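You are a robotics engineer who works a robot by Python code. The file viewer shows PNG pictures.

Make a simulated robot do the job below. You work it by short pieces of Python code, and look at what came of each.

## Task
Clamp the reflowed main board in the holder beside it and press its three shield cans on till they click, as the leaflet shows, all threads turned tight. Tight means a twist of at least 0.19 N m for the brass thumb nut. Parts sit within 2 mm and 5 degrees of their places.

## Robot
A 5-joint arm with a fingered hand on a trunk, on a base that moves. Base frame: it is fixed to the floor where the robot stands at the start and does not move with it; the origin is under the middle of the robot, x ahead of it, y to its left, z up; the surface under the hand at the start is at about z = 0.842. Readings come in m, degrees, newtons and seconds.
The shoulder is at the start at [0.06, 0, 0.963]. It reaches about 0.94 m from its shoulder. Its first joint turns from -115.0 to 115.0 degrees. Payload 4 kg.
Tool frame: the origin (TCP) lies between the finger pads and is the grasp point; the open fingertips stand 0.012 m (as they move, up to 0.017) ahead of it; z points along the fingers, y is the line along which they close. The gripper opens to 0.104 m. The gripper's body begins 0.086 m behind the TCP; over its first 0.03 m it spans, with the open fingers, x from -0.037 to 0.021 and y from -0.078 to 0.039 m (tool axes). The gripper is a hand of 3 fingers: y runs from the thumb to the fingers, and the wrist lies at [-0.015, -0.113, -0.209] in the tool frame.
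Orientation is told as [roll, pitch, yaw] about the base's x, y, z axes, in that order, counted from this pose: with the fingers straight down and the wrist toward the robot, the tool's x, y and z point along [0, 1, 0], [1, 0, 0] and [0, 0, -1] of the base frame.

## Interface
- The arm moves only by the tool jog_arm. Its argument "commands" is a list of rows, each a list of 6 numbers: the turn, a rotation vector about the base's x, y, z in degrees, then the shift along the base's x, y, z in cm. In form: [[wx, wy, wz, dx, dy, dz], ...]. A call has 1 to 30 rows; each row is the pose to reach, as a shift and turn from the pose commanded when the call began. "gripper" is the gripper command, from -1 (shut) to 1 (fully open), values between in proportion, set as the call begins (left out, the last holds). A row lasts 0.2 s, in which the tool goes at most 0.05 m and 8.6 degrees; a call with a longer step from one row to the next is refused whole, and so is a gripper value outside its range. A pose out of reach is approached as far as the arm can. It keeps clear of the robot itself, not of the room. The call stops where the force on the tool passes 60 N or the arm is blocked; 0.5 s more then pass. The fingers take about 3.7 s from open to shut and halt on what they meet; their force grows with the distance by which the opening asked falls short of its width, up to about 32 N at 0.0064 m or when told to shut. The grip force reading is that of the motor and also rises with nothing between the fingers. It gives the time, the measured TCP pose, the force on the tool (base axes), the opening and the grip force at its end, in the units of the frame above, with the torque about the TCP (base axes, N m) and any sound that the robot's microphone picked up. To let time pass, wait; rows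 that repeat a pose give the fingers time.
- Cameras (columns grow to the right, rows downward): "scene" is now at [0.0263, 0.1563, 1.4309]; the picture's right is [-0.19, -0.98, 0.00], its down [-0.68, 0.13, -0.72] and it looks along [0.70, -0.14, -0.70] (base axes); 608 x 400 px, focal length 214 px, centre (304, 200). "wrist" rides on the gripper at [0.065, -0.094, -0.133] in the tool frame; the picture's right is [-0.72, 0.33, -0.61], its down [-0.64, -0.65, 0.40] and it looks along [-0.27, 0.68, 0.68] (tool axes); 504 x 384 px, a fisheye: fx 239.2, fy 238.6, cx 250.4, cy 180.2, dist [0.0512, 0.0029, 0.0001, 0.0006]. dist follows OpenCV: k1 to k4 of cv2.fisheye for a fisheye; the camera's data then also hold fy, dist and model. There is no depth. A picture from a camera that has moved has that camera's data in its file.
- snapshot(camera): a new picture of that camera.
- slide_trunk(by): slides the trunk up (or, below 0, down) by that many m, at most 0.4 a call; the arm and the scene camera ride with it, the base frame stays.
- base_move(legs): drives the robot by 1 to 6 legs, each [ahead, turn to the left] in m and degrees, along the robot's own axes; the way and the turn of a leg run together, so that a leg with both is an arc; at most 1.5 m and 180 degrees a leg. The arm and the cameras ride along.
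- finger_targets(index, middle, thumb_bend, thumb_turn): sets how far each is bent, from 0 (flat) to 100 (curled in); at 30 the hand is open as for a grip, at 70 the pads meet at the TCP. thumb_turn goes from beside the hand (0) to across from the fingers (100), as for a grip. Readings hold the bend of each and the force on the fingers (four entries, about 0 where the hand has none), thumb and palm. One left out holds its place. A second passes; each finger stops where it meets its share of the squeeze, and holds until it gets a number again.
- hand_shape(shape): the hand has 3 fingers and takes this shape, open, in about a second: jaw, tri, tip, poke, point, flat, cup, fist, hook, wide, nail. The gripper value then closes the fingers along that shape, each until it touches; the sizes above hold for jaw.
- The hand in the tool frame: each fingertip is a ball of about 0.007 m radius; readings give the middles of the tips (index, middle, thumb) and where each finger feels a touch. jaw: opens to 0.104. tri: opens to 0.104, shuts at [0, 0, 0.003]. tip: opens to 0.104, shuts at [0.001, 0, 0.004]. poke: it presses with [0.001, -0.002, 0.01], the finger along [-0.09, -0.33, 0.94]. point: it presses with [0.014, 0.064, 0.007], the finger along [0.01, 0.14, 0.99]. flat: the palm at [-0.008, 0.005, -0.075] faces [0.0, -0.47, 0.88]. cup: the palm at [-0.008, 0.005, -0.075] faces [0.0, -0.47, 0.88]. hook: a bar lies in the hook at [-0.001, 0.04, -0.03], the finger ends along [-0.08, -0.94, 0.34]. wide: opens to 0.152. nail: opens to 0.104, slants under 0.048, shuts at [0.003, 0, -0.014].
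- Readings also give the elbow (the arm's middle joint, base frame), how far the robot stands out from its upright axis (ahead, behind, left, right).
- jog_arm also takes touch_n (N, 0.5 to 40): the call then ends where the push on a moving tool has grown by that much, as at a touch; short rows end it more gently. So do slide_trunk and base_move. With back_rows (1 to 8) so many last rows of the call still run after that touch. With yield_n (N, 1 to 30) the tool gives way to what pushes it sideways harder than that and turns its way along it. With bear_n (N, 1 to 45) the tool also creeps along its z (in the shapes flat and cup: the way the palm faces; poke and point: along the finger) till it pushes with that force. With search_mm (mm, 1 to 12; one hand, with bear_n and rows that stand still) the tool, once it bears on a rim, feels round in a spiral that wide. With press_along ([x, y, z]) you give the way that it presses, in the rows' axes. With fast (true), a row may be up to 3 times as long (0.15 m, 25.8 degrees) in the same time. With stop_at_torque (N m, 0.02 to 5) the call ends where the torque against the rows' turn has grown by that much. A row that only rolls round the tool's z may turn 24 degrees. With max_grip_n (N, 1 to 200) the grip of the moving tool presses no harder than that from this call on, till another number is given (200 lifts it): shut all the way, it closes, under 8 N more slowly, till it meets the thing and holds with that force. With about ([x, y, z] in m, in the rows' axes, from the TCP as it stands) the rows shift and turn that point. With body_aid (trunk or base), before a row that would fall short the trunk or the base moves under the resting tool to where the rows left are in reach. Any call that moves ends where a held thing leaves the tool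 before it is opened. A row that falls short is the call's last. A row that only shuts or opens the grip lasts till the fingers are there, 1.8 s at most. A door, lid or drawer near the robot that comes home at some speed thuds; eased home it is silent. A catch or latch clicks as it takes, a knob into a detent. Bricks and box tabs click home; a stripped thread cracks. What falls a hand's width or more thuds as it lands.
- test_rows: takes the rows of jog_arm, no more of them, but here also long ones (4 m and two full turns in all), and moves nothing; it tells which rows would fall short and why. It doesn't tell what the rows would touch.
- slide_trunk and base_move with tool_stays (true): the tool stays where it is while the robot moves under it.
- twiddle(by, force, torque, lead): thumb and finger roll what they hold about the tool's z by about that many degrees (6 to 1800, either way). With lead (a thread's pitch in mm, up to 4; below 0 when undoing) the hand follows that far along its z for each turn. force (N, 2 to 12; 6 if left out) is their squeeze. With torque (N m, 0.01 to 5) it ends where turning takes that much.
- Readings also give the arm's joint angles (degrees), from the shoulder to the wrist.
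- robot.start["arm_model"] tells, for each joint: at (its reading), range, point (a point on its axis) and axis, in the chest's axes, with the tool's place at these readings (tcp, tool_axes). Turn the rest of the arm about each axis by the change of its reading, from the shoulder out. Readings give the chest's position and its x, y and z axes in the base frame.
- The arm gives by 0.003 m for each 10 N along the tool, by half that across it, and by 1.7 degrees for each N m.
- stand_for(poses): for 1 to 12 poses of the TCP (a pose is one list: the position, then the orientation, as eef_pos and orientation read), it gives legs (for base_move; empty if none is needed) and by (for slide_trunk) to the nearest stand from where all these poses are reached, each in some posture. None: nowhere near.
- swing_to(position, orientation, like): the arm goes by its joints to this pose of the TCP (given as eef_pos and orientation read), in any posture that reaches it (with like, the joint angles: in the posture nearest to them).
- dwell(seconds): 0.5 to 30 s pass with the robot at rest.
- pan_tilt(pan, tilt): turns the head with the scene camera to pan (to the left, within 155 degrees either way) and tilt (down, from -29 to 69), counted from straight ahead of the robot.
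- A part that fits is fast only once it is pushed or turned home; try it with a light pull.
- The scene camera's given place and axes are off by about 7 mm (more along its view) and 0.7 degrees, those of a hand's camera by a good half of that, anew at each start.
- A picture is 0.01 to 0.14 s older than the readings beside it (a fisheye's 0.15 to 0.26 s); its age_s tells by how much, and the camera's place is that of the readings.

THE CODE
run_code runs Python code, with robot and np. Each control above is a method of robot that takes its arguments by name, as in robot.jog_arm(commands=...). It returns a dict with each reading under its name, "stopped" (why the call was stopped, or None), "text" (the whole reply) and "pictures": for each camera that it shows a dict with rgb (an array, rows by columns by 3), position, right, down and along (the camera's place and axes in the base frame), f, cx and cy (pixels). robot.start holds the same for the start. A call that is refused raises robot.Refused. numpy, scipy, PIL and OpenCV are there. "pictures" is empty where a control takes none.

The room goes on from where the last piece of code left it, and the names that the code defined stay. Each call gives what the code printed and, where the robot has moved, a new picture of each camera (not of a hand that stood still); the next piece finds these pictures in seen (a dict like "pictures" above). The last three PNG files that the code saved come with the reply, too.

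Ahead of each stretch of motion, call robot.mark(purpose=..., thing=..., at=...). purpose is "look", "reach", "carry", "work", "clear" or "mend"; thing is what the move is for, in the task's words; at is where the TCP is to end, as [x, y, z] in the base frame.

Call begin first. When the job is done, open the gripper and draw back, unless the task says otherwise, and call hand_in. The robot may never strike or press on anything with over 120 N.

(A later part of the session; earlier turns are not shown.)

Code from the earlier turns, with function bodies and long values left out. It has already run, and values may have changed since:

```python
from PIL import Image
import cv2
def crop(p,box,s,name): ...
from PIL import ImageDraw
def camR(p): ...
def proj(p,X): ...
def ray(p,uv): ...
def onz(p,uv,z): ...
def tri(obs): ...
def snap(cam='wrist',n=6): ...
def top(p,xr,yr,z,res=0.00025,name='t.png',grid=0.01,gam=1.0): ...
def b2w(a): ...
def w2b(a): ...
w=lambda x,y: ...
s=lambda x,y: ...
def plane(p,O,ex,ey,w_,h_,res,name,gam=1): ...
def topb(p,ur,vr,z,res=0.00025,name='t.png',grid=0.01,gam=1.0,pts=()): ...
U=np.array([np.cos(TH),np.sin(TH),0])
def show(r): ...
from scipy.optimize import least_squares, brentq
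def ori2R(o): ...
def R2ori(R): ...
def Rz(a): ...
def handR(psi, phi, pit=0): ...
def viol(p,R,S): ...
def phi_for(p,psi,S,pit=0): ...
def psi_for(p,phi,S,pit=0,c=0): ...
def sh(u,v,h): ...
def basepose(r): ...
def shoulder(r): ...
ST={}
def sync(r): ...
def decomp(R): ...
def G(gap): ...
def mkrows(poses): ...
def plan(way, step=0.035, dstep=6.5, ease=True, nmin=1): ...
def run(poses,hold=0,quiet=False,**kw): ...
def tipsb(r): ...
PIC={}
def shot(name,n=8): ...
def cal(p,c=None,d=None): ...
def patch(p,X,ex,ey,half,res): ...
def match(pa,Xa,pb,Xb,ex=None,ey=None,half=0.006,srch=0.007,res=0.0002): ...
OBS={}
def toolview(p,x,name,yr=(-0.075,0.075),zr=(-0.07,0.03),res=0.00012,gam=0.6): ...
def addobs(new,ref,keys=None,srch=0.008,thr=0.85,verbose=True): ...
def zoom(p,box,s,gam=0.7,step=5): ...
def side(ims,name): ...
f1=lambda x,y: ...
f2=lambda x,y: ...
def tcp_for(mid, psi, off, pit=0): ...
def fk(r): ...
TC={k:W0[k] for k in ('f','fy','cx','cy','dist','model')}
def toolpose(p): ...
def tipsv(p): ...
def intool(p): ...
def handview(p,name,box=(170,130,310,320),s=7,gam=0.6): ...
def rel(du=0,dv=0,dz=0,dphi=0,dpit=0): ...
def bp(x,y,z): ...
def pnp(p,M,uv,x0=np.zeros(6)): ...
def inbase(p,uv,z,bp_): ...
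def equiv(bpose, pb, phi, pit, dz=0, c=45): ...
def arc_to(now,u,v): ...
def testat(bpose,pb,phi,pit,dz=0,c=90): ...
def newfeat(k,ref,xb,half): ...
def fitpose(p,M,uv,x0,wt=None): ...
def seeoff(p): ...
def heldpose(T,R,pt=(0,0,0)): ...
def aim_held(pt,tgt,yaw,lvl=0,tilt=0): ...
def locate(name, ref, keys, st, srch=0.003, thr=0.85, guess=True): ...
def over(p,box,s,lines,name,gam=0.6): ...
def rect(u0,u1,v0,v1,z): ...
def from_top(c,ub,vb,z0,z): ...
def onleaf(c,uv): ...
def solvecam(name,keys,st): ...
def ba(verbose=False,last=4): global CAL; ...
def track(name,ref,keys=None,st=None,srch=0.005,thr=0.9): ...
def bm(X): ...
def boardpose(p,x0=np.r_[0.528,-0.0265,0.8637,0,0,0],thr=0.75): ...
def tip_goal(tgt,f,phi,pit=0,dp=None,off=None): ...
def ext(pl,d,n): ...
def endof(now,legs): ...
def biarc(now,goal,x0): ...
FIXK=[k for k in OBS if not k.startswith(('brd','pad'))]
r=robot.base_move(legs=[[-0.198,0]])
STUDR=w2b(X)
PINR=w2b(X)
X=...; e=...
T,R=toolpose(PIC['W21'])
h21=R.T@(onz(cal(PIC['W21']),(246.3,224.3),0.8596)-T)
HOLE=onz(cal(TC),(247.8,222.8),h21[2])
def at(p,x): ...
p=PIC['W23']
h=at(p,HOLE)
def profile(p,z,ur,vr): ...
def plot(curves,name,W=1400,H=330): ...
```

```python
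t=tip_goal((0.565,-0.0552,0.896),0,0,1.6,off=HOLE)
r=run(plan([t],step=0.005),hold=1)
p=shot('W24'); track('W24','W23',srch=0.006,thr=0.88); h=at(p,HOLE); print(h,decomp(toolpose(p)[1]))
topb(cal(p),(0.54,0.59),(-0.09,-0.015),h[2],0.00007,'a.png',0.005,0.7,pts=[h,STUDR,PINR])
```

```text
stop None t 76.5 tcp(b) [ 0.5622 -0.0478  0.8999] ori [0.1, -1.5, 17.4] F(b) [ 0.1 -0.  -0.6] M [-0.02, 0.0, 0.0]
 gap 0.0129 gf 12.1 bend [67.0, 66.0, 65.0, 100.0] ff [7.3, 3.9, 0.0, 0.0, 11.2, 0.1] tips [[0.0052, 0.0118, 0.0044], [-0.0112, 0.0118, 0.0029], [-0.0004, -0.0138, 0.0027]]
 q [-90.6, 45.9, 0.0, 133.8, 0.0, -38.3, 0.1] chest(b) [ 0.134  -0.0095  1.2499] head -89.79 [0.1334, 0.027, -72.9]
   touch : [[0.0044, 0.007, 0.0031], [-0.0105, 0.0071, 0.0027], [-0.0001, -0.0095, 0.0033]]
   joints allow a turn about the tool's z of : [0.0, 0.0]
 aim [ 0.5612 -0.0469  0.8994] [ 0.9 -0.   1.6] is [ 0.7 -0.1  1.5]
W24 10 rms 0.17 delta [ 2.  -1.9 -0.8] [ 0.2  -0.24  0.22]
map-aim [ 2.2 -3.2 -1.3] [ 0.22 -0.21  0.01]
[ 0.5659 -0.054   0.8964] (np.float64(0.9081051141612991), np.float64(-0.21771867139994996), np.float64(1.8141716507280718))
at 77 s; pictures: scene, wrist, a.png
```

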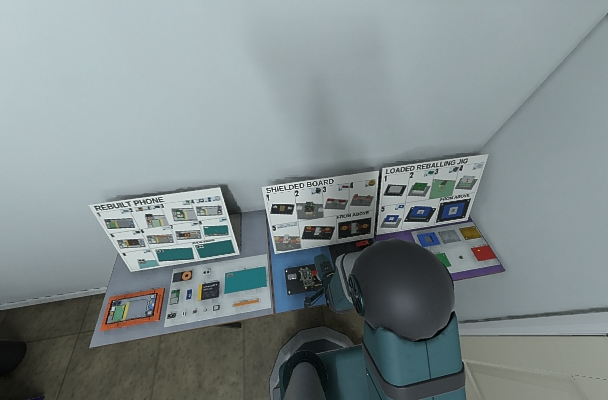

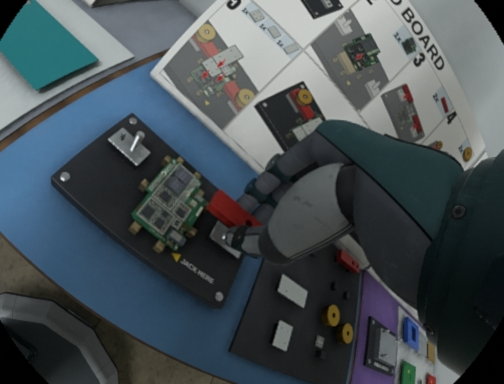

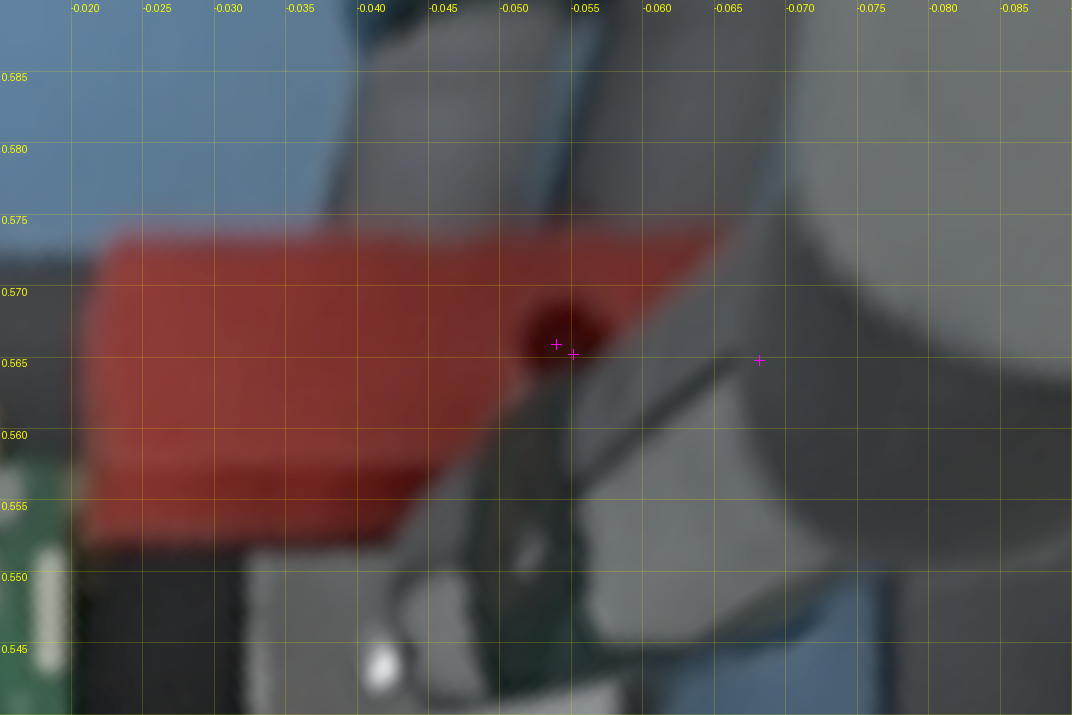

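```python
HOLE=HOLE+[-0.0005,-0.0001,0]
pl=plan([rel(-0.0006,-0.0006,-0.001)],ease=False)
pl=ext(ext(pl,(0,0,-0.001),7),(0,0,-0.0015),12)
r=run(pl,touch_n=3)
p=shot('W25'); track('W25','W24',srch=0.006,thr=0.88); h=at(p,HOLE); print(h,decomp(toolpose(p)[1]))
topb(cal(p),(0.54,0.59),(-0.09,-0.015),h[2],0.00007,'a.png',0.005,0.7,pts=[h,STUDR,PINR])
```

```text
(synced)
stop stopped in row 8: the force on the tool changed by as much as was asked; the commanded pose now lies on the row's line, as far along as the tool got t 78.7 tcp(b) [ 0.5624 -0.0482  0.8939] ori [0.0, -1.5, 17.4] F(b) [-0.2  0.2  1.6] M [0.01, -0.01, -0.02]
 gap 0.0133 gf 11.8 bend [67.0, 67.0, 65.0, 100.0] ff [7.4, 4.2, 0.0, 0.0, 11.9, 0.1] tips [[0.0039, 0.0117, 0.0033], [-0.0112, 0.0118, 0.0029], [-0.0004, -0.0138, 0.0027]]
 q [-90.6, 47.0, 0.0, 133.4, 0.0, -38.9, 0.1] chest(b) [ 0.1339 -0.0094  1.2498] head -89.79 [0.1334, 0.0271, -72.9]
   touch : [[0.0056, 0.0072, 0.0021], [-0.0114, 0.0072, 0.0039], [0.0003, -0.0086, 0.0033]]
   joints allow a turn about the tool's z of : [0.0, 0.0]
   stopped in row 8 : the force on the tool changed by as much as was asked; the commanded pose now lies on the row's line, as far along as the tool got
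 aim [ 0.5606 -0.0475  0.8734] [ 0.94 -0.    1.6 ] is [ 0.7 -0.   1.5]
W25 10 rms 0.16 delta [ 0.5 -2.6 -2.1] [ 0.06 -0.21  0.07]
map-aim [ 0.1 -2.  -1.4] [ 0.14 -0.27  0.17]
[ 0.5648 -0.0545  0.8908] (np.float64(0.8618757900897631), np.float64(-0.1316467288002857), np.float64(1.76894379700643))
at 79 s; pictures: scene, wrist, a.png
```

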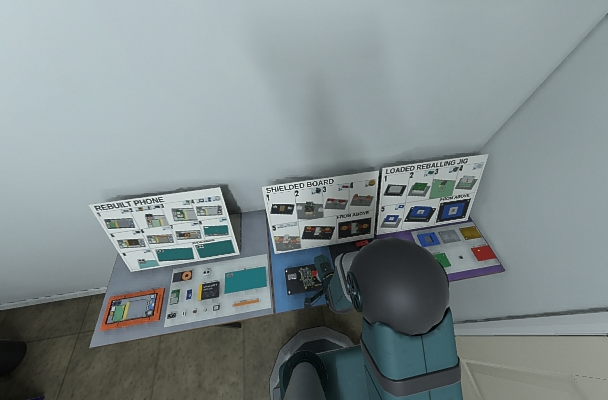

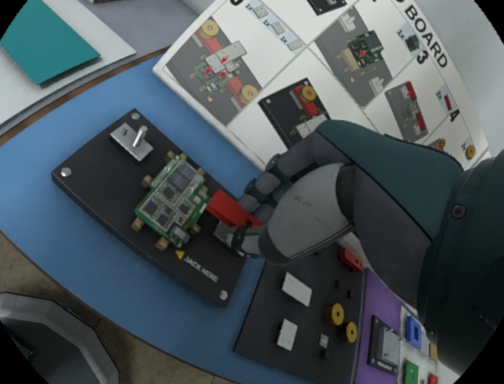

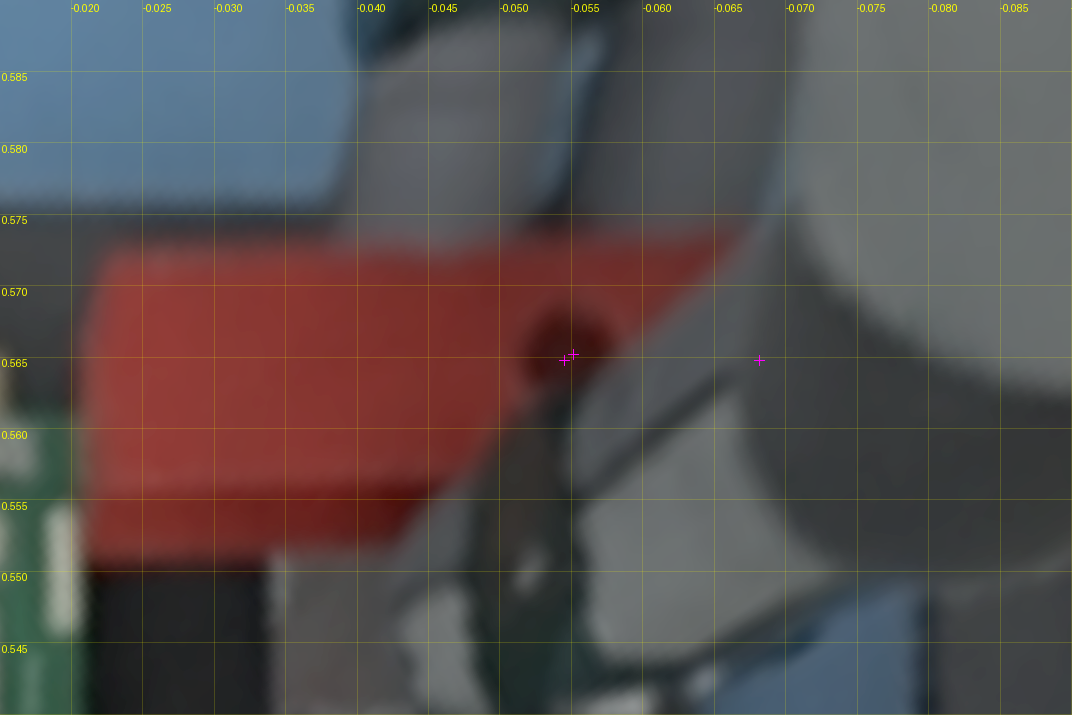

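```python
robot.mark(purpose="work",thing="right red clamp",at=list(b2w([0.562,-0.048,0.875])))
r=run([(ST['p'],ST['R'])],hold=1,bear_n=4,search_mm=2.5); print(r['text'][-400:])
p=shot('W26'); track('W26','W25',srch=0.006,thr=0.88); h=at(p,HOLE); print(h,decomp(toolpose(p)[1]))
topb(cal(p),(0.54,0.59),(-0.09,-0.015),h[2],0.00007,'a.png',0.005,0.7,pts=[h,STUDR,PINR])
```

```text
(synced)
stop stopped in row 2: it sank and bears again, or is held from two sides; the commanded pose is now the measured one t 93.4 tcp(b) [ 0.5622 -0.0485  0.8719] ori [0.0, -1.6, 17.4] F(b) [-0.3 -0.7  1.5] M [0.01, 0.05, 0.01]
 gap 0.0142 gf 11.9 bend [68.0, 67.0, 65.0, 100.0] ff [6.7, 3.6, 0.0, 0.0, 11.6, 0.0] tips [[0.0039, 0.0117, 0.0033], [-0.0112, 0.0118, 0.0029], [-0.0004, -0.0138, 0.0027]]
 q [-90.4, 51.2, 0.0, 131.2, 0.0, -41.0, 0.0] chest(b) [ 0.1338 -0.0096  1.2498] head -89.79 [0.1334, 0.0271, -72.9]
   mean force : [-0.26, 0.0, 1.72]
   touch : [[0.0052, 0.0067, 0.003], [-0.0111, 0.0071, 0.0038], [-0.0008, -0.0084, 0.0033]]
   joints allow a turn about the tool's z of : [0.0, 0.0]
   the tool went since the first touch : [0.0019, -0.0006, -0.0214]
   stopped in row 2 : it sank and bears again, or is held from two sides; the commanded pose is now the measured one
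 aim [ 0.5624 -0.0482  0.8939] [ 0.7 -0.   1.5] is [ 0.7 -0.   1.6]
-0.0214]
trunk travel left (down, up): [-0.763, 0.227]
robot x, y, heading: [0.1334, 0.0271, -72.9]
stands out: [0.286, 0.286, 0.481, 0.326]
chest position: [0.1309, 0.0293, 1.2498]
chest axes: [[0.2909, -0.9568, 0.0], [0.9568, 0.2909, 0.0], [0.0, 0.0, 1.0]]
head pan, tilt: [79.9, 57.9]
stopped in row 2: it sank and bears again, or is held from two sides; the commanded pose is now the measured one
W26 10 rms 0.16 delta [ 0.8 -2.7 -0.9] [ 0.09 -0.11  0.15]
map-aim [ 2.1 -2.8 -0.5] [ 0.14 -0.13  0.1 ]
[ 0.5666 -0.0556  0.8697] (np.float64(0.79555767329182), np.float64(-0.1377464778420537), np.float64(1.7296180826867733))
at 93 s; pictures: scene, wrist, a.png
```

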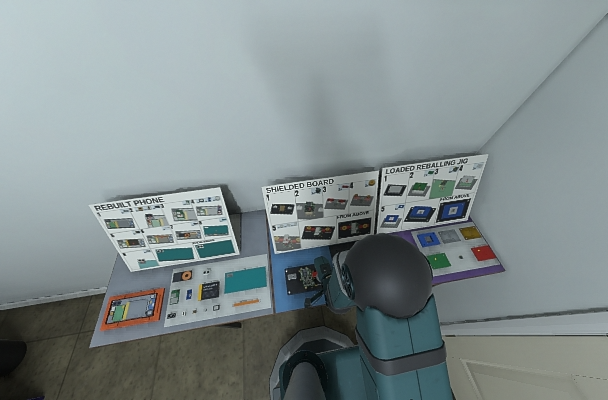

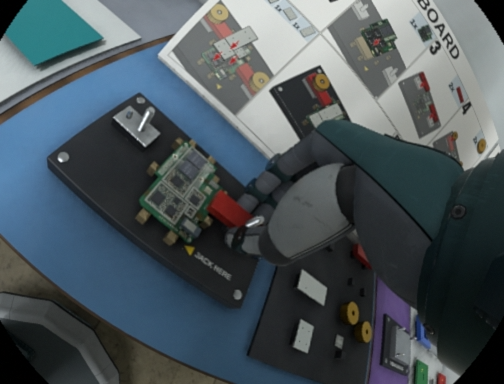

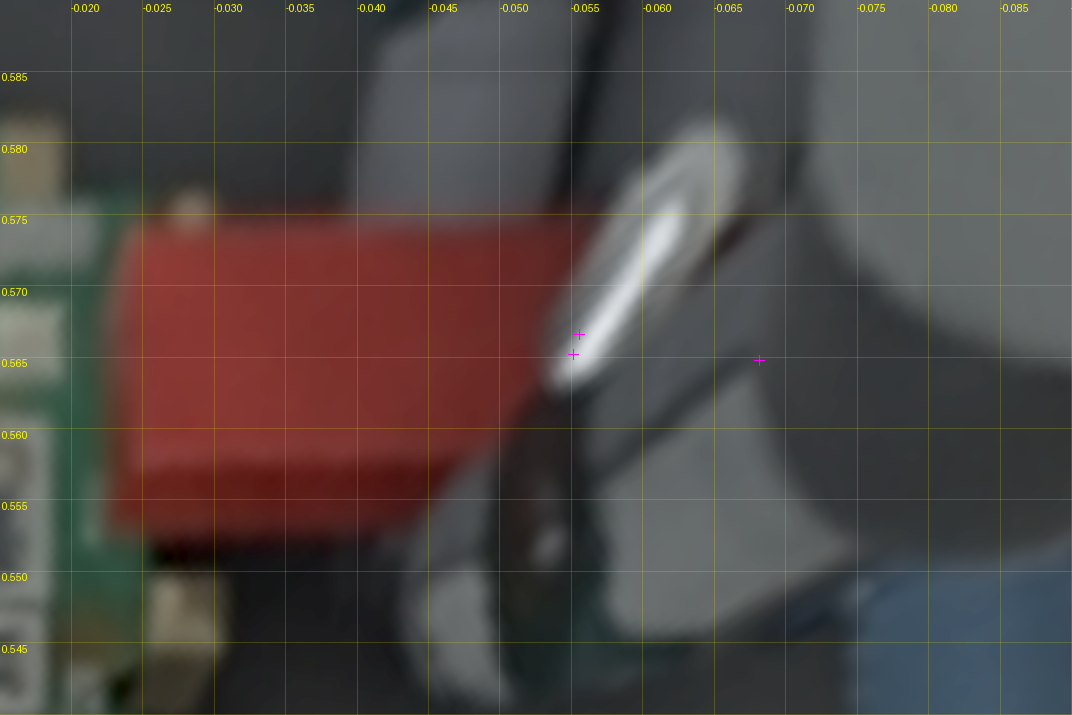

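```python
robot.mark(purpose="clear",thing="right red clamp",at=list(b2w([0.58,-0.055,0.912])))
r=run([(ST['p'],ST['R'])],hold=1,gripper=G(0.028),quiet=True)
r=run(plan([rel(0,0,0.03),rel(0.02,-0.005,0.04)],step=0.012),gripper=G(0.060),quiet=True)
p=shot('W27'); track('W27','W23',srch=0.006,thr=0.88)
topb(cal(p),(0.52,0.61),(-0.09,0.03),0.8715,0.0001,'a.png',0.005,0.7,pts=[STUDR,PINR])
def toolview(p,x,yr=(-0.07,0.075),zr=(-0.06,0.02),res=0.0002,gam=0.55):
    r=p['r']; Y,Zz=np.meshgrid(np.arange(*yr,res),np.arange(*zr,res))
    uv=proj(cal(TC),np.stack([np.full_like(Y,x),Y,Zz],-1)).astype(np.float32)
    im=cv2.remap(p['rgb'],uv[...,0],uv[...,1],cv2.INTER_CUBIC); im=(255*(im/255.)**gam).astype(np.uint8)
    I=Image.fromarray(im); d=ImageDraw.Draw(I,'RGBA')
    for y in np.arange(-0.07,0.071,0.01): c=(y-yr[0])/res; d.line([(c,0),(c,I.height)],fill=(255,255,0,45)); d.text((c,2),'%.2f'%y,fill='yellow')
    for z in np.arange(-0.07,0.031,0.01): c=(z-zr[0])/res; d.line([(0,c),(I.width,c)],fill=(255,255,0,45)); d.text((2,c),'%.2f'%z,fill='yellow')
    for t in (r['fingertips'][0],r['fingertips'][2]):
        c=(t[1]-yr[0])/res; e=(t[2]-zr[0])/res; k=0.007/res; d.ellipse([c-k,e-k,c+k,e+k],outline=(255,0,255,200))
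    return I
def grid(ims,nc,name):
    w,h_=ims[0].size; I=Image.new('RGB',(w*nc,h_*(-(-len(ims)//nc))))
    for j,i in enumerate(ims): I.paste(i,(w*(j%nc),h_*(j//nc)))
    I.save(name)
grid([toolview(PIC['W18'],0.013),toolview(PIC['W27'],0.013),toolview(PIC['W19'],0.013),toolview(PIC['W23'],0.013),toolview(PIC['W14'],0.008),toolview(PIC['W3'],0.008)],2,'b.png')
```

```text
W27 10 rms 0.18 delta [-1.9 -0.8 -2. ] [ 0.13 -0.23  0.17]
map-aim [ 0.  -1.7 -1.9] [ 0.05 -0.23  0.14]
at 96 s; pictures: scene, wrist, a.png, b.png
```

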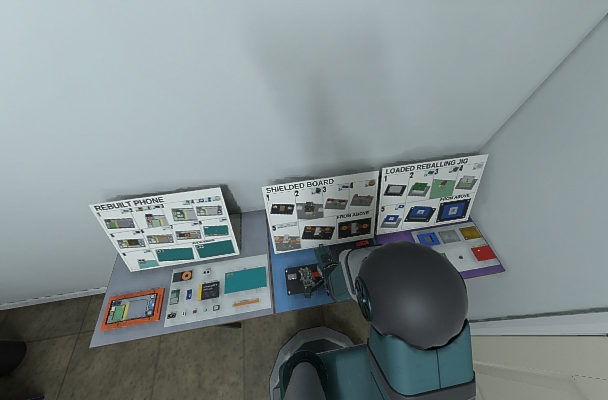

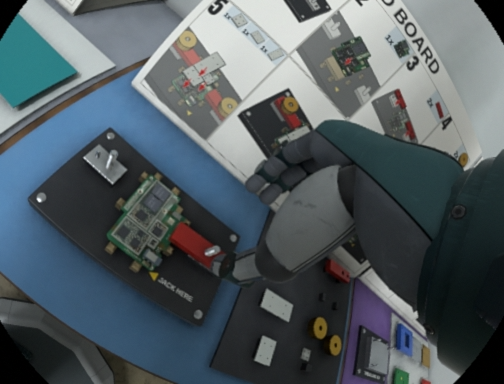

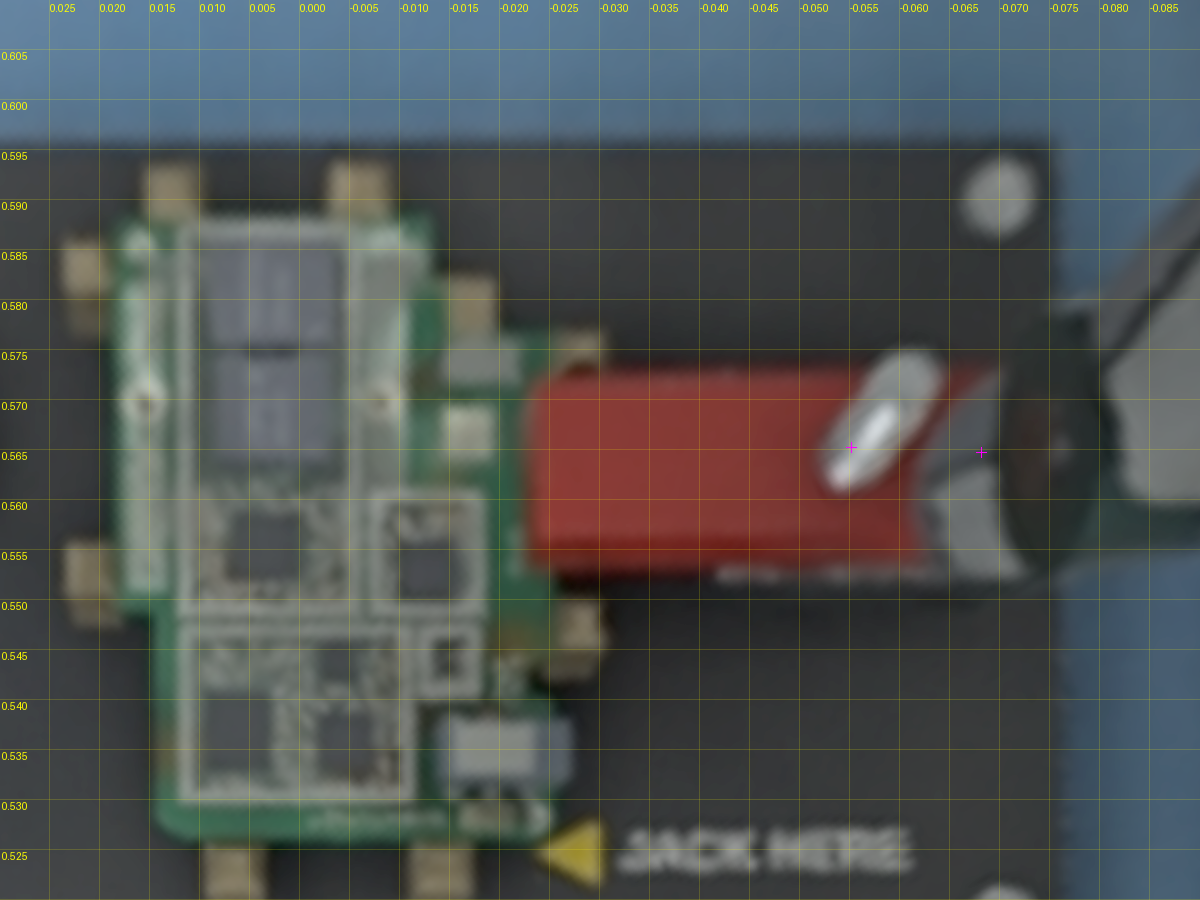

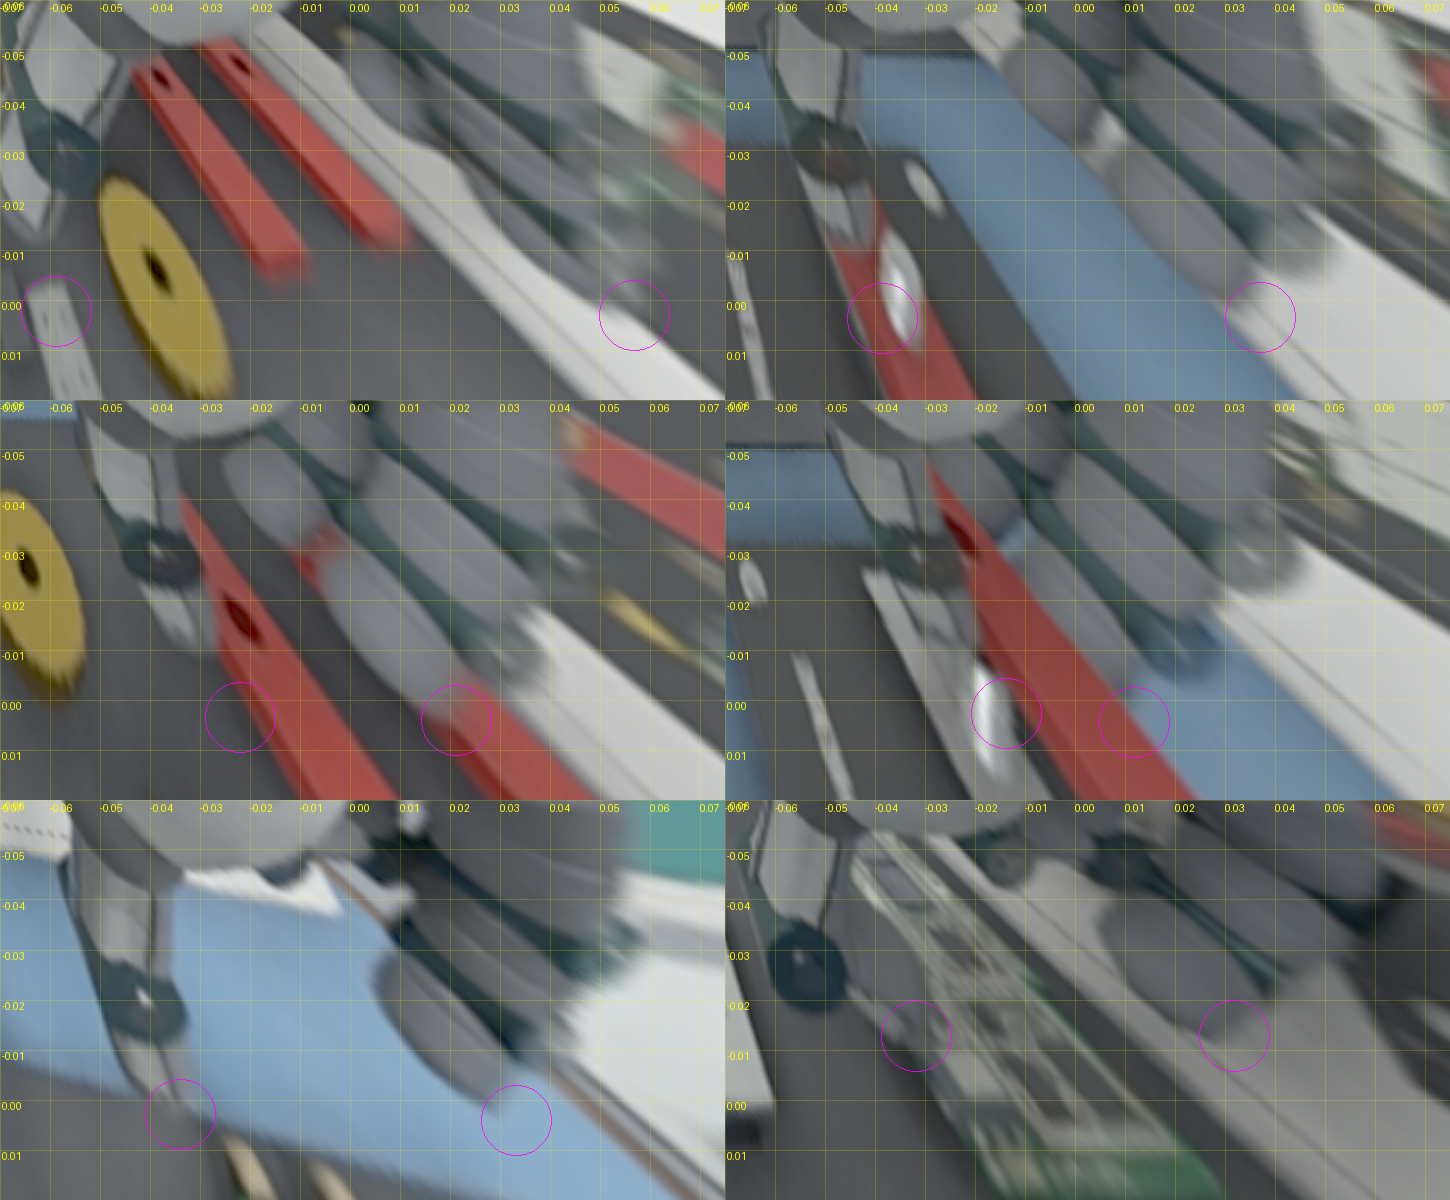

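```python
robot.mark(purpose="reach",thing="left red clamp",at=list(b2w([0.637,-0.254,0.868])))
now=basepose(ST['r'])
L=brentq(lambda L:phi_for(b2w([0.648,-0.254,0.86]),0,sh(*endof(now,[[L,0]])),3)-7.5,0,0.3); print(L)
r=robot.base_move(legs=[[float(L),0]])
r=robot.hand_shape(shape='tip'); sync(r); print(basepose(r))
ST['dp']=b2w([0.0015,0.001,0]); 
t=tip_goal((0.671,-0.2535,0.876),0,7.5,0,off=(0,0.037,0.0035)); print(t)
r=run(plan([(0.61,-0.235,0.90,6,0),t],step=0.014),gripper=G(0.060),hold=1)
p=shot('W28'); p['delta']=PIC['W22']['delta'].copy(); track('W28','W18',st=5,srch=0.008,thr=0.88); print(tipsv(p),[k for k in OBS if 'W28' in OBS[k]])
topb(cal(p),(0.58,0.69),(-0.30,-0.20),0.8596,0.00012,'a.png',0.01,0.6,pts=tipsv(p))
```

```text
0.10889084887809077
[  0.1336  -0.1162 -89.8125]
(np.float64(0.632498999303238), np.float64(-0.2541330507498326), np.float64(0.8794700570148083), 7.5, 0)
stop None t 101.8 tcp(b) [ 0.6312 -0.2544  0.879 ] ori [-7.3, 0.1, 16.6] F(b) [-0.5  0.9  0.1] M [0.01, 0.02, 0.01]
 gap 0.0611 gf 0.1 bend [46.0, 93.0, 46.0, 100.0] ff [0.0, 0.0, 0.0, 0.1, 0.0, 0.0] tips [[0.0003, 0.0371, 0.0032], [-0.0091, -0.0038, -0.0473], [0.0001, -0.038, 0.0032]]
 q [-80.2, 51.8, 0.0, 117.9, 0.0, -27.2, -12.1] chest(b) [ 0.1336 -0.1162  1.2507] head -89.81 [0.1627, -0.0748, -72.9]
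   joints allow a turn about the tool's z of : [0.0, 0.0]
 aim [ 0.6325 -0.2541  0.8795] [ 0.14  7.5  -0.  ] is [-0.1  7.3 -0.1]
W28 12 rms 0.24 delta [1.  1.7 1.7] [-0.02  0.19 -0.09]
map-aim [0.1 1.5 0.1] [ 0.13  0.32 -0.14]
[[ 0.6697 -0.2528  0.8761]
 [ 0.6291 -0.2556  0.9277]
 [ 0.5946 -0.253   0.8766]] ['scrFR', 'bigL', 'bigR', 'small', 'l4', 'l6', 'l7', 'l8', 'l9', 'l11', 'l12', 'l14']
at 102 s; pictures: scene, wrist, a.png
```

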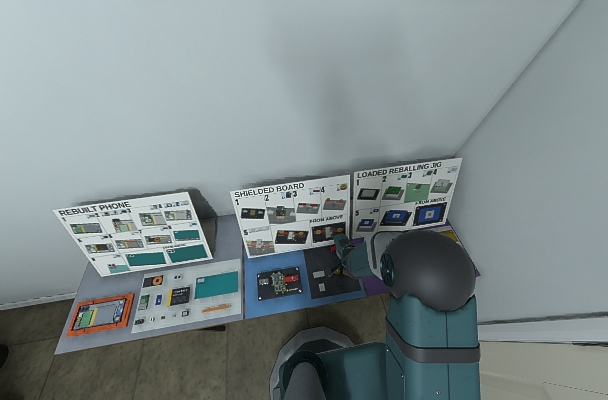

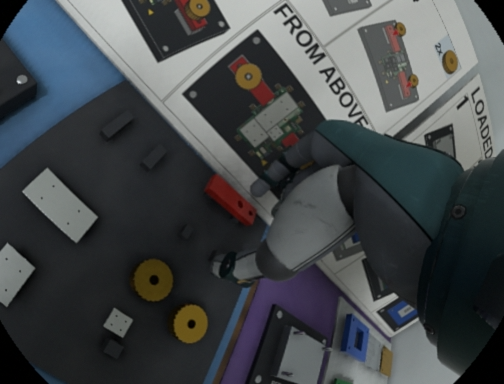

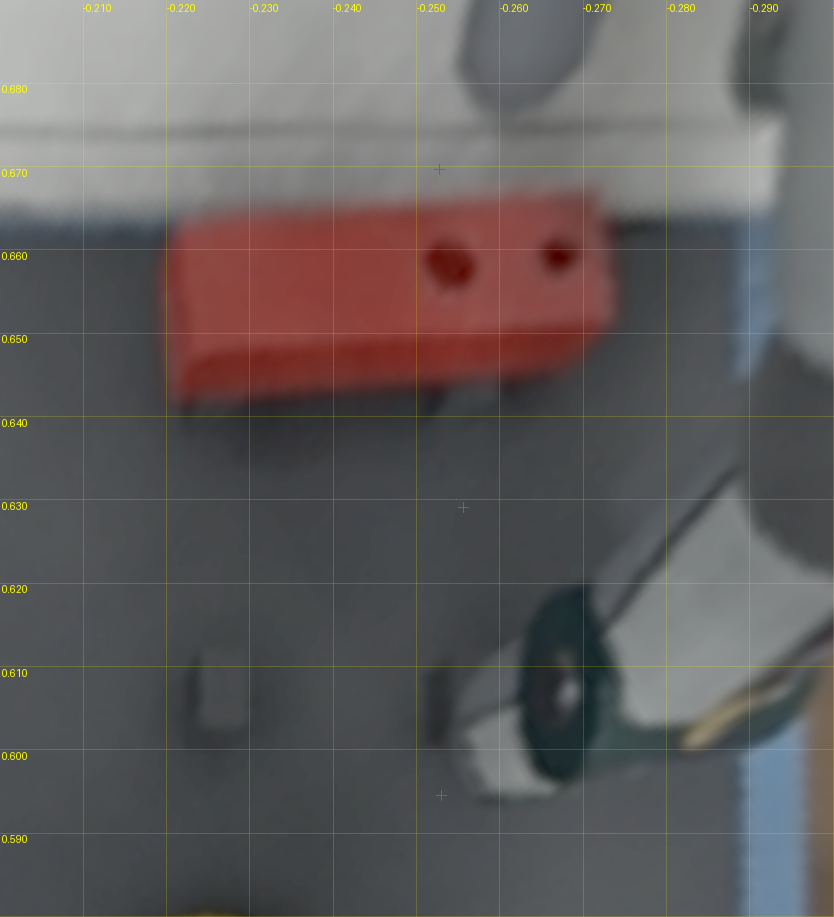

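```python
pl=plan([rel(0.004,-0.0005,-0.007)],step=0.004,ease=False)
r=run(ext(pl,(0,0,-0.001),6),touch_n=2.5,quiet=True); print(r['stopped'],r.get('touch'))
p=shot('W29'); track('W29','W28',srch=0.005,thr=0.88); tv=tipsv(p); print(tv)
if not r['stopped']:
    dz=tv[0,2]-0.8596; goal=0.6588+np.sqrt(max(0.007**2-dz**2,0)); print(dz,goal)
    robot.mark(purpose="work",thing="left red clamp",at=list(ST['p']+U*(goal-tv[0,0])))
    r=run(plan([rel(goal-tv[0,0],0,0)],step=0.002))
    p=shot('W30'); track('W30','W28',srch=0.005,thr=0.88); print(tipsv(p))
topb(cal(p),(0.60,0.69),(-0.30,-0.20),0.8596,0.00012,'a.png',0.01,0.6,pts=tipsv(p))
```

```text
None None
W29 10 rms 0.26 delta [ 1.9 -0.1  2. ] [-0.15  0.12 -0.03]
map-aim [0.5 1.5 1.1] [ 0.16  0.31 -0.15]
[[ 0.6741 -0.2532  0.8641]
 [ 0.6335 -0.2561  0.9157]
 [ 0.599  -0.2534  0.8646]]
0.004543339647398614 0.6641252290888164
stop None t 105.4 tcp(b) [ 0.6248 -0.2549  0.8672] ori [-7.5, 0.2, 16.6] F(b) [ 0.  -0.2 -0.1] M [-0.02, 0.0, -0.01]
 gap 0.0611 gf 0.0 bend [46.0, 93.0, 46.0, 100.0] ff [0.0, 0.0, 0.1, 0.0, 0.0, 0.0] tips [[0.0003, 0.0371, 0.0032], [-0.0091, -0.0038, -0.0473], [0.0001, -0.038, 0.0032]]
 q [-79.9, 53.7, 0.0, 118.0, 0.0, -29.2, -12.3] chest(b) [ 0.1335 -0.1162  1.2507] head -89.81 [0.1627, -0.0748, -72.9]
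   joints allow a turn about the tool's z of : [0.0, 0.0]
 aim [ 0.6265 -0.2546  0.8665] [-0.03  7.5  -0.  ] is [-0.1  7.5 -0.2]
W30 10 rms 0.23 delta [1.8 2.  1.2] [-0.04  0.13  0.12]
map-aim [0.9 1.4 0.1] [ 0.05  0.29 -0.02]
[[ 0.6645 -0.2534  0.8632]
 [ 0.6239 -0.2561  0.9147]
 [ 0.5894 -0.2535  0.8636]]
at 106 s; pictures: scene, wrist, a.png
```

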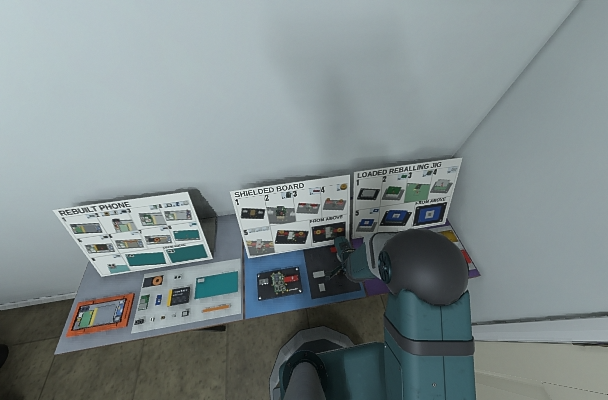

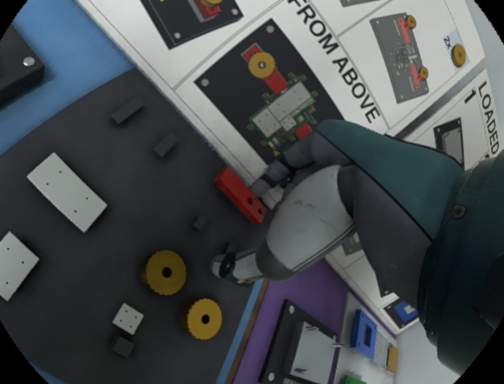

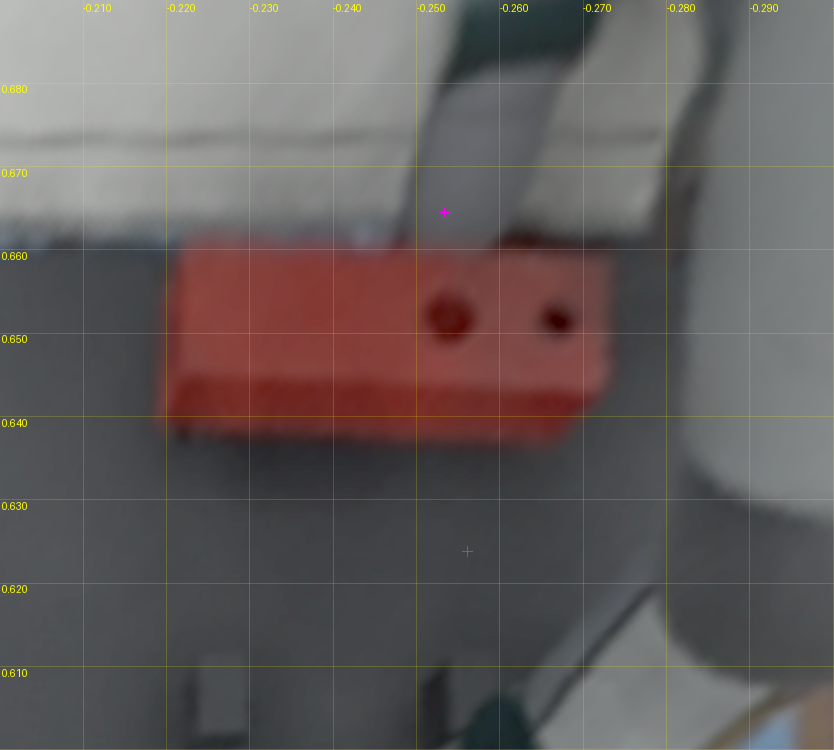

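```python
robot.mark(purpose="reach",thing="left red clamp",at=list(b2w([0.650,-0.254,0.861])))
t=tip_goal((0.6512,-0.2528,0.8705),0,7.5,5,off=(0,0,0.0035))
pl=plan([rel(0.004,0,0.0075)],ease=False); sv=(ST['p'],ST['R']); ST['p'],ST['R']=pl[-1]; pl+=plan([t],step=0.003,ease=False); ST['p'],ST['R']=sv
r=run(pl,gripper=G(0.022),hold=1,quiet=True); print(r['stopped'],r['fingertips'])
p=shot('W31'); track('W31','W28',srch=0.005,thr=0.88); print(tipsv(p))
topb(cal(p),(0.60,0.69),(-0.30,-0.20),0.8596,0.00012,'a.png',0.01,0.6,pts=tipsv(p))
```

```text
None [[-0.0003, 0.0179, 0.0051], [-0.0091, -0.0038, -0.0473], [-0.0003, -0.0189, 0.0036]]
W31 11 rms 0.28 delta [1.6 0.7 2.3] [ 0.11  0.69 -0.23]
map-aim [-1.4  1.1  0. ] [0.18 0.66 0.  ]
[[ 0.6669 -0.2538  0.8703]
 [ 0.6412 -0.2555  0.9216]
 [ 0.6301 -0.2532  0.869 ]]
at 107 s; pictures: scene, wrist, a.png
```

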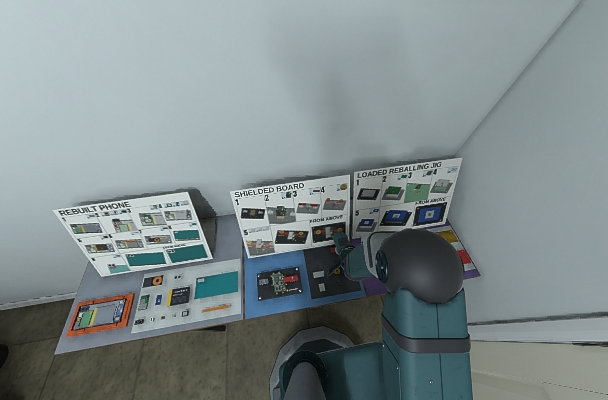

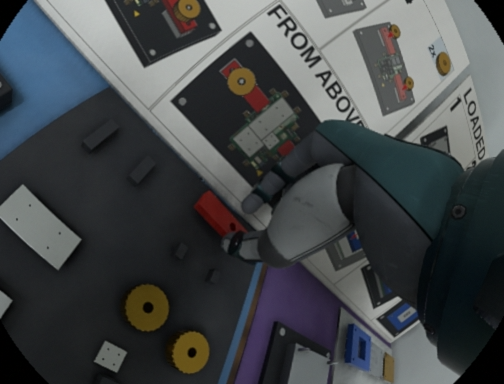

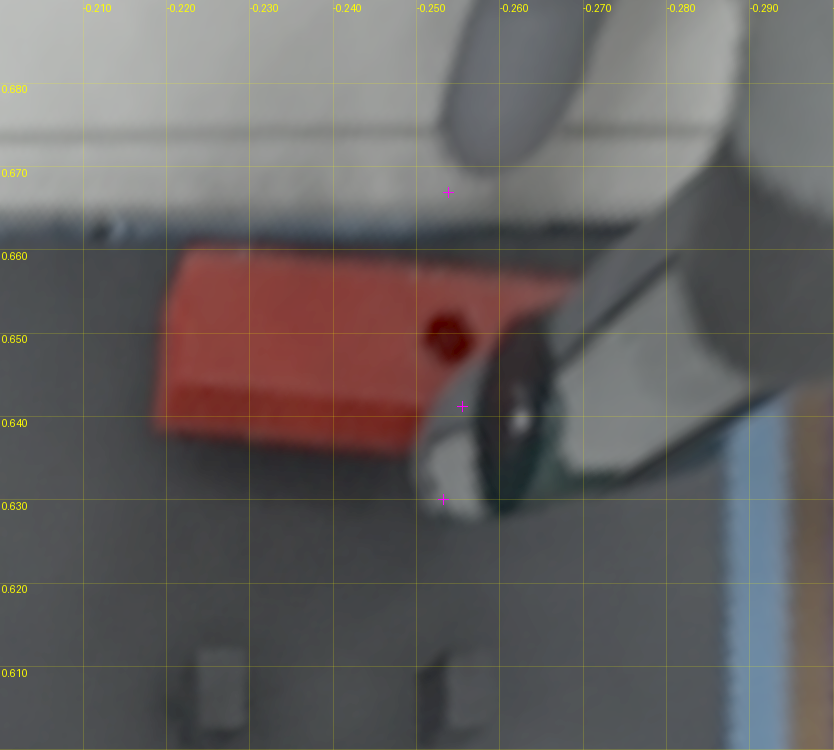

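```python
pl=plan([rel(0.0007,0.0005,-0.008)],step=0.004,ease=False)
r=run(ext(pl,(0,0,-0.00135),4),touch_n=2.5,quiet=True); print(r['stopped'],r.get('touch'),w2b(r['eef_pos']))
p=shot('W32'); track('W32','W31',srch=0.005,thr=0.88); tv=tipsv(p); print(tv)
if tv[0,2]<0.8585:
    r=run([(ST['p'],ST['R'])],hold=2,gripper=-1,max_grip_n=12)
    p=shot('W33'); track('W33','W32',srch=0.005,thr=0.88); print(tipsv(p))
side([topb(cal(q),(0.62,0.68),(-0.285,-0.21),0.8596,0.0001,None,0.005,0.6,pts=tipsv(q)) for q in (PIC['W32'],p)],'a.png')
```

```text
None [None, None, [0.0032, -0.0213, 0.012]] [ 0.6513 -0.2527  0.8618]
drop bigL W32 10 rms 0.25 delta [1.5 0.2 0.8] [ 0.07 -0.05  0.17]
map-aim [0.9 1.2 1.2] [ 0.02 -0.07  0.31]
[[ 0.6699 -0.253   0.8583]
 [ 0.6436 -0.2549  0.9093]
 [ 0.6331 -0.2527  0.8565]]
stop None t 110.7 tcp(b) [ 0.6512 -0.2527  0.8617] ori [-7.6, -5.1, 16.4] F(b) [0.8 0.3 0.7] M [-0.03, 0.03, 0.0]
 gap 0.0099 gf 11.9 bend [67.0, 98.0, 65.0, 100.0] ff [11.8, 0.0, 0.0, 0.1, 11.9, 0.0] tips [[0.0015, 0.0115, 0.0038], [-0.0092, -0.0047, -0.053], [0.0007, -0.0149, 0.0028]]
 q [-80.5, 56.7, 0.0, 115.4, 0.0, -34.7, -11.2] chest(b) [ 0.1336 -0.1162  1.2507] head -89.81 [0.1627, -0.0748, -72.9]
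   mean force : [-0.16, -0.27, 0.43]
   touch : [[0.0017, 0.0068, 0.0036], None, [0.0002, -0.0093, 0.003]]
   joints allow a turn about the tool's z of : [0.0, 0.0]
 aim [ 0.6507 -0.2533  0.8605] [-0.49  7.5   5.  ] is [-0.3  7.6  5.1]
W33 10 rms 0.34 delta [ 1.7  0.1 -0.3] [ 0.09 -0.03  0.18]
map-aim [1.  1.2 0. ] [ 0.04 -0.05  0.33]
[[ 0.6635 -0.251   0.8576]
 [ 0.6423 -0.2542  0.9136]
 [ 0.6371 -0.2516  0.8563]]
at 111 s; pictures: scene, wrist, a.png
```

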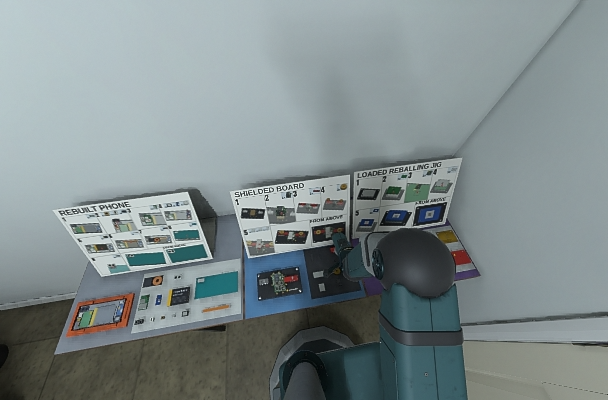

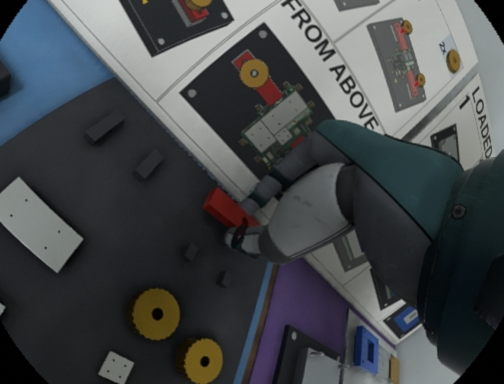

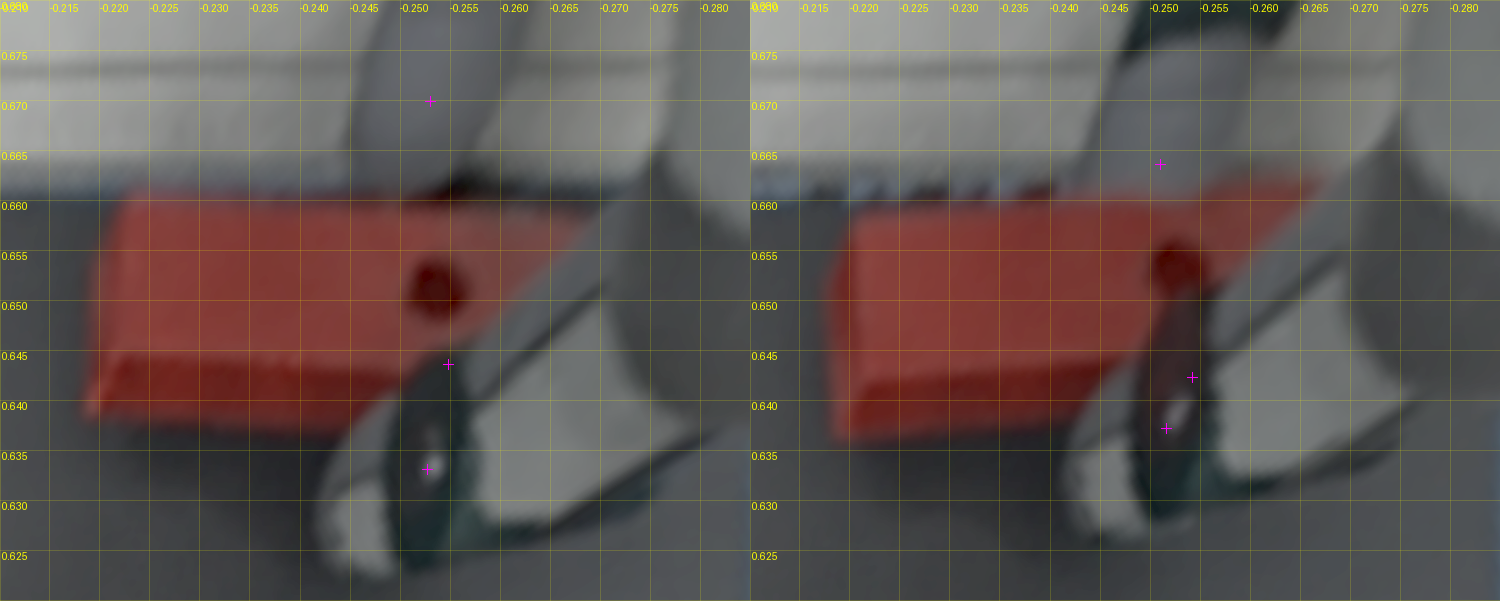

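```python
robot.mark(purpose="carry",thing="left red clamp",at=list(b2w([0.572,0.046,0.874])))
r=run(plan([rel(-0.002,0,0.015),(0.56,-0.235,0.925,7.5,2)],step=0.025))
p=shot('W34'); track('W34','W22',srch=0.008,thr=0.88)
side([zoom(PIC[n],(195,175,275,250),6,0.7) for n in ('W32','W33','W34')],'a.png')
zoom(PIC['W34'],(195,175,275,250),14,0.7).save('b.png')
```

```text
stop None t 112.6 tcp(b) [ 0.5588 -0.2347  0.9242] ori [-7.5, -2.0, 17.2] F(b) [-0.2 -0.2 -0.1] M [-0.01, 0.0, 0.0]
 gap 0.0098 gf 12.2 bend [66.0, 100.0, 65.0, 100.0] ff [11.9, 0.1, 0.0, 0.1, 11.8, 0.0] tips [[0.0015, 0.0115, 0.0038], [-0.0096, -0.0028, -0.0596], [0.0008, -0.0142, 0.0028]]
 q [-81.0, 41.0, 0.0, 135.9, 0.0, -36.5, -11.8] chest(b) [ 0.1335 -0.1161  1.2507] head -89.81 [0.1627, -0.0748, -72.9]
   touch : [[0.0022, 0.0072, 0.0036], None, [0.0009, -0.0095, 0.0034]]
   joints allow a turn about the tool's z of : [0.0, 0.0]
 aim [ 0.56  -0.235  0.925] [0.56 7.5  2.  ] is [0.5 7.5 2. ]
W34 20 rms 0.25 delta [2.2 0.3 0.1] [-0.04  0.03 -0.17]
map-aim [ 0.8  0.3 -1.1] [ 0.02  0.01 -0.14]
at 113 s; pictures: scene, wrist, a.png, b.png
```

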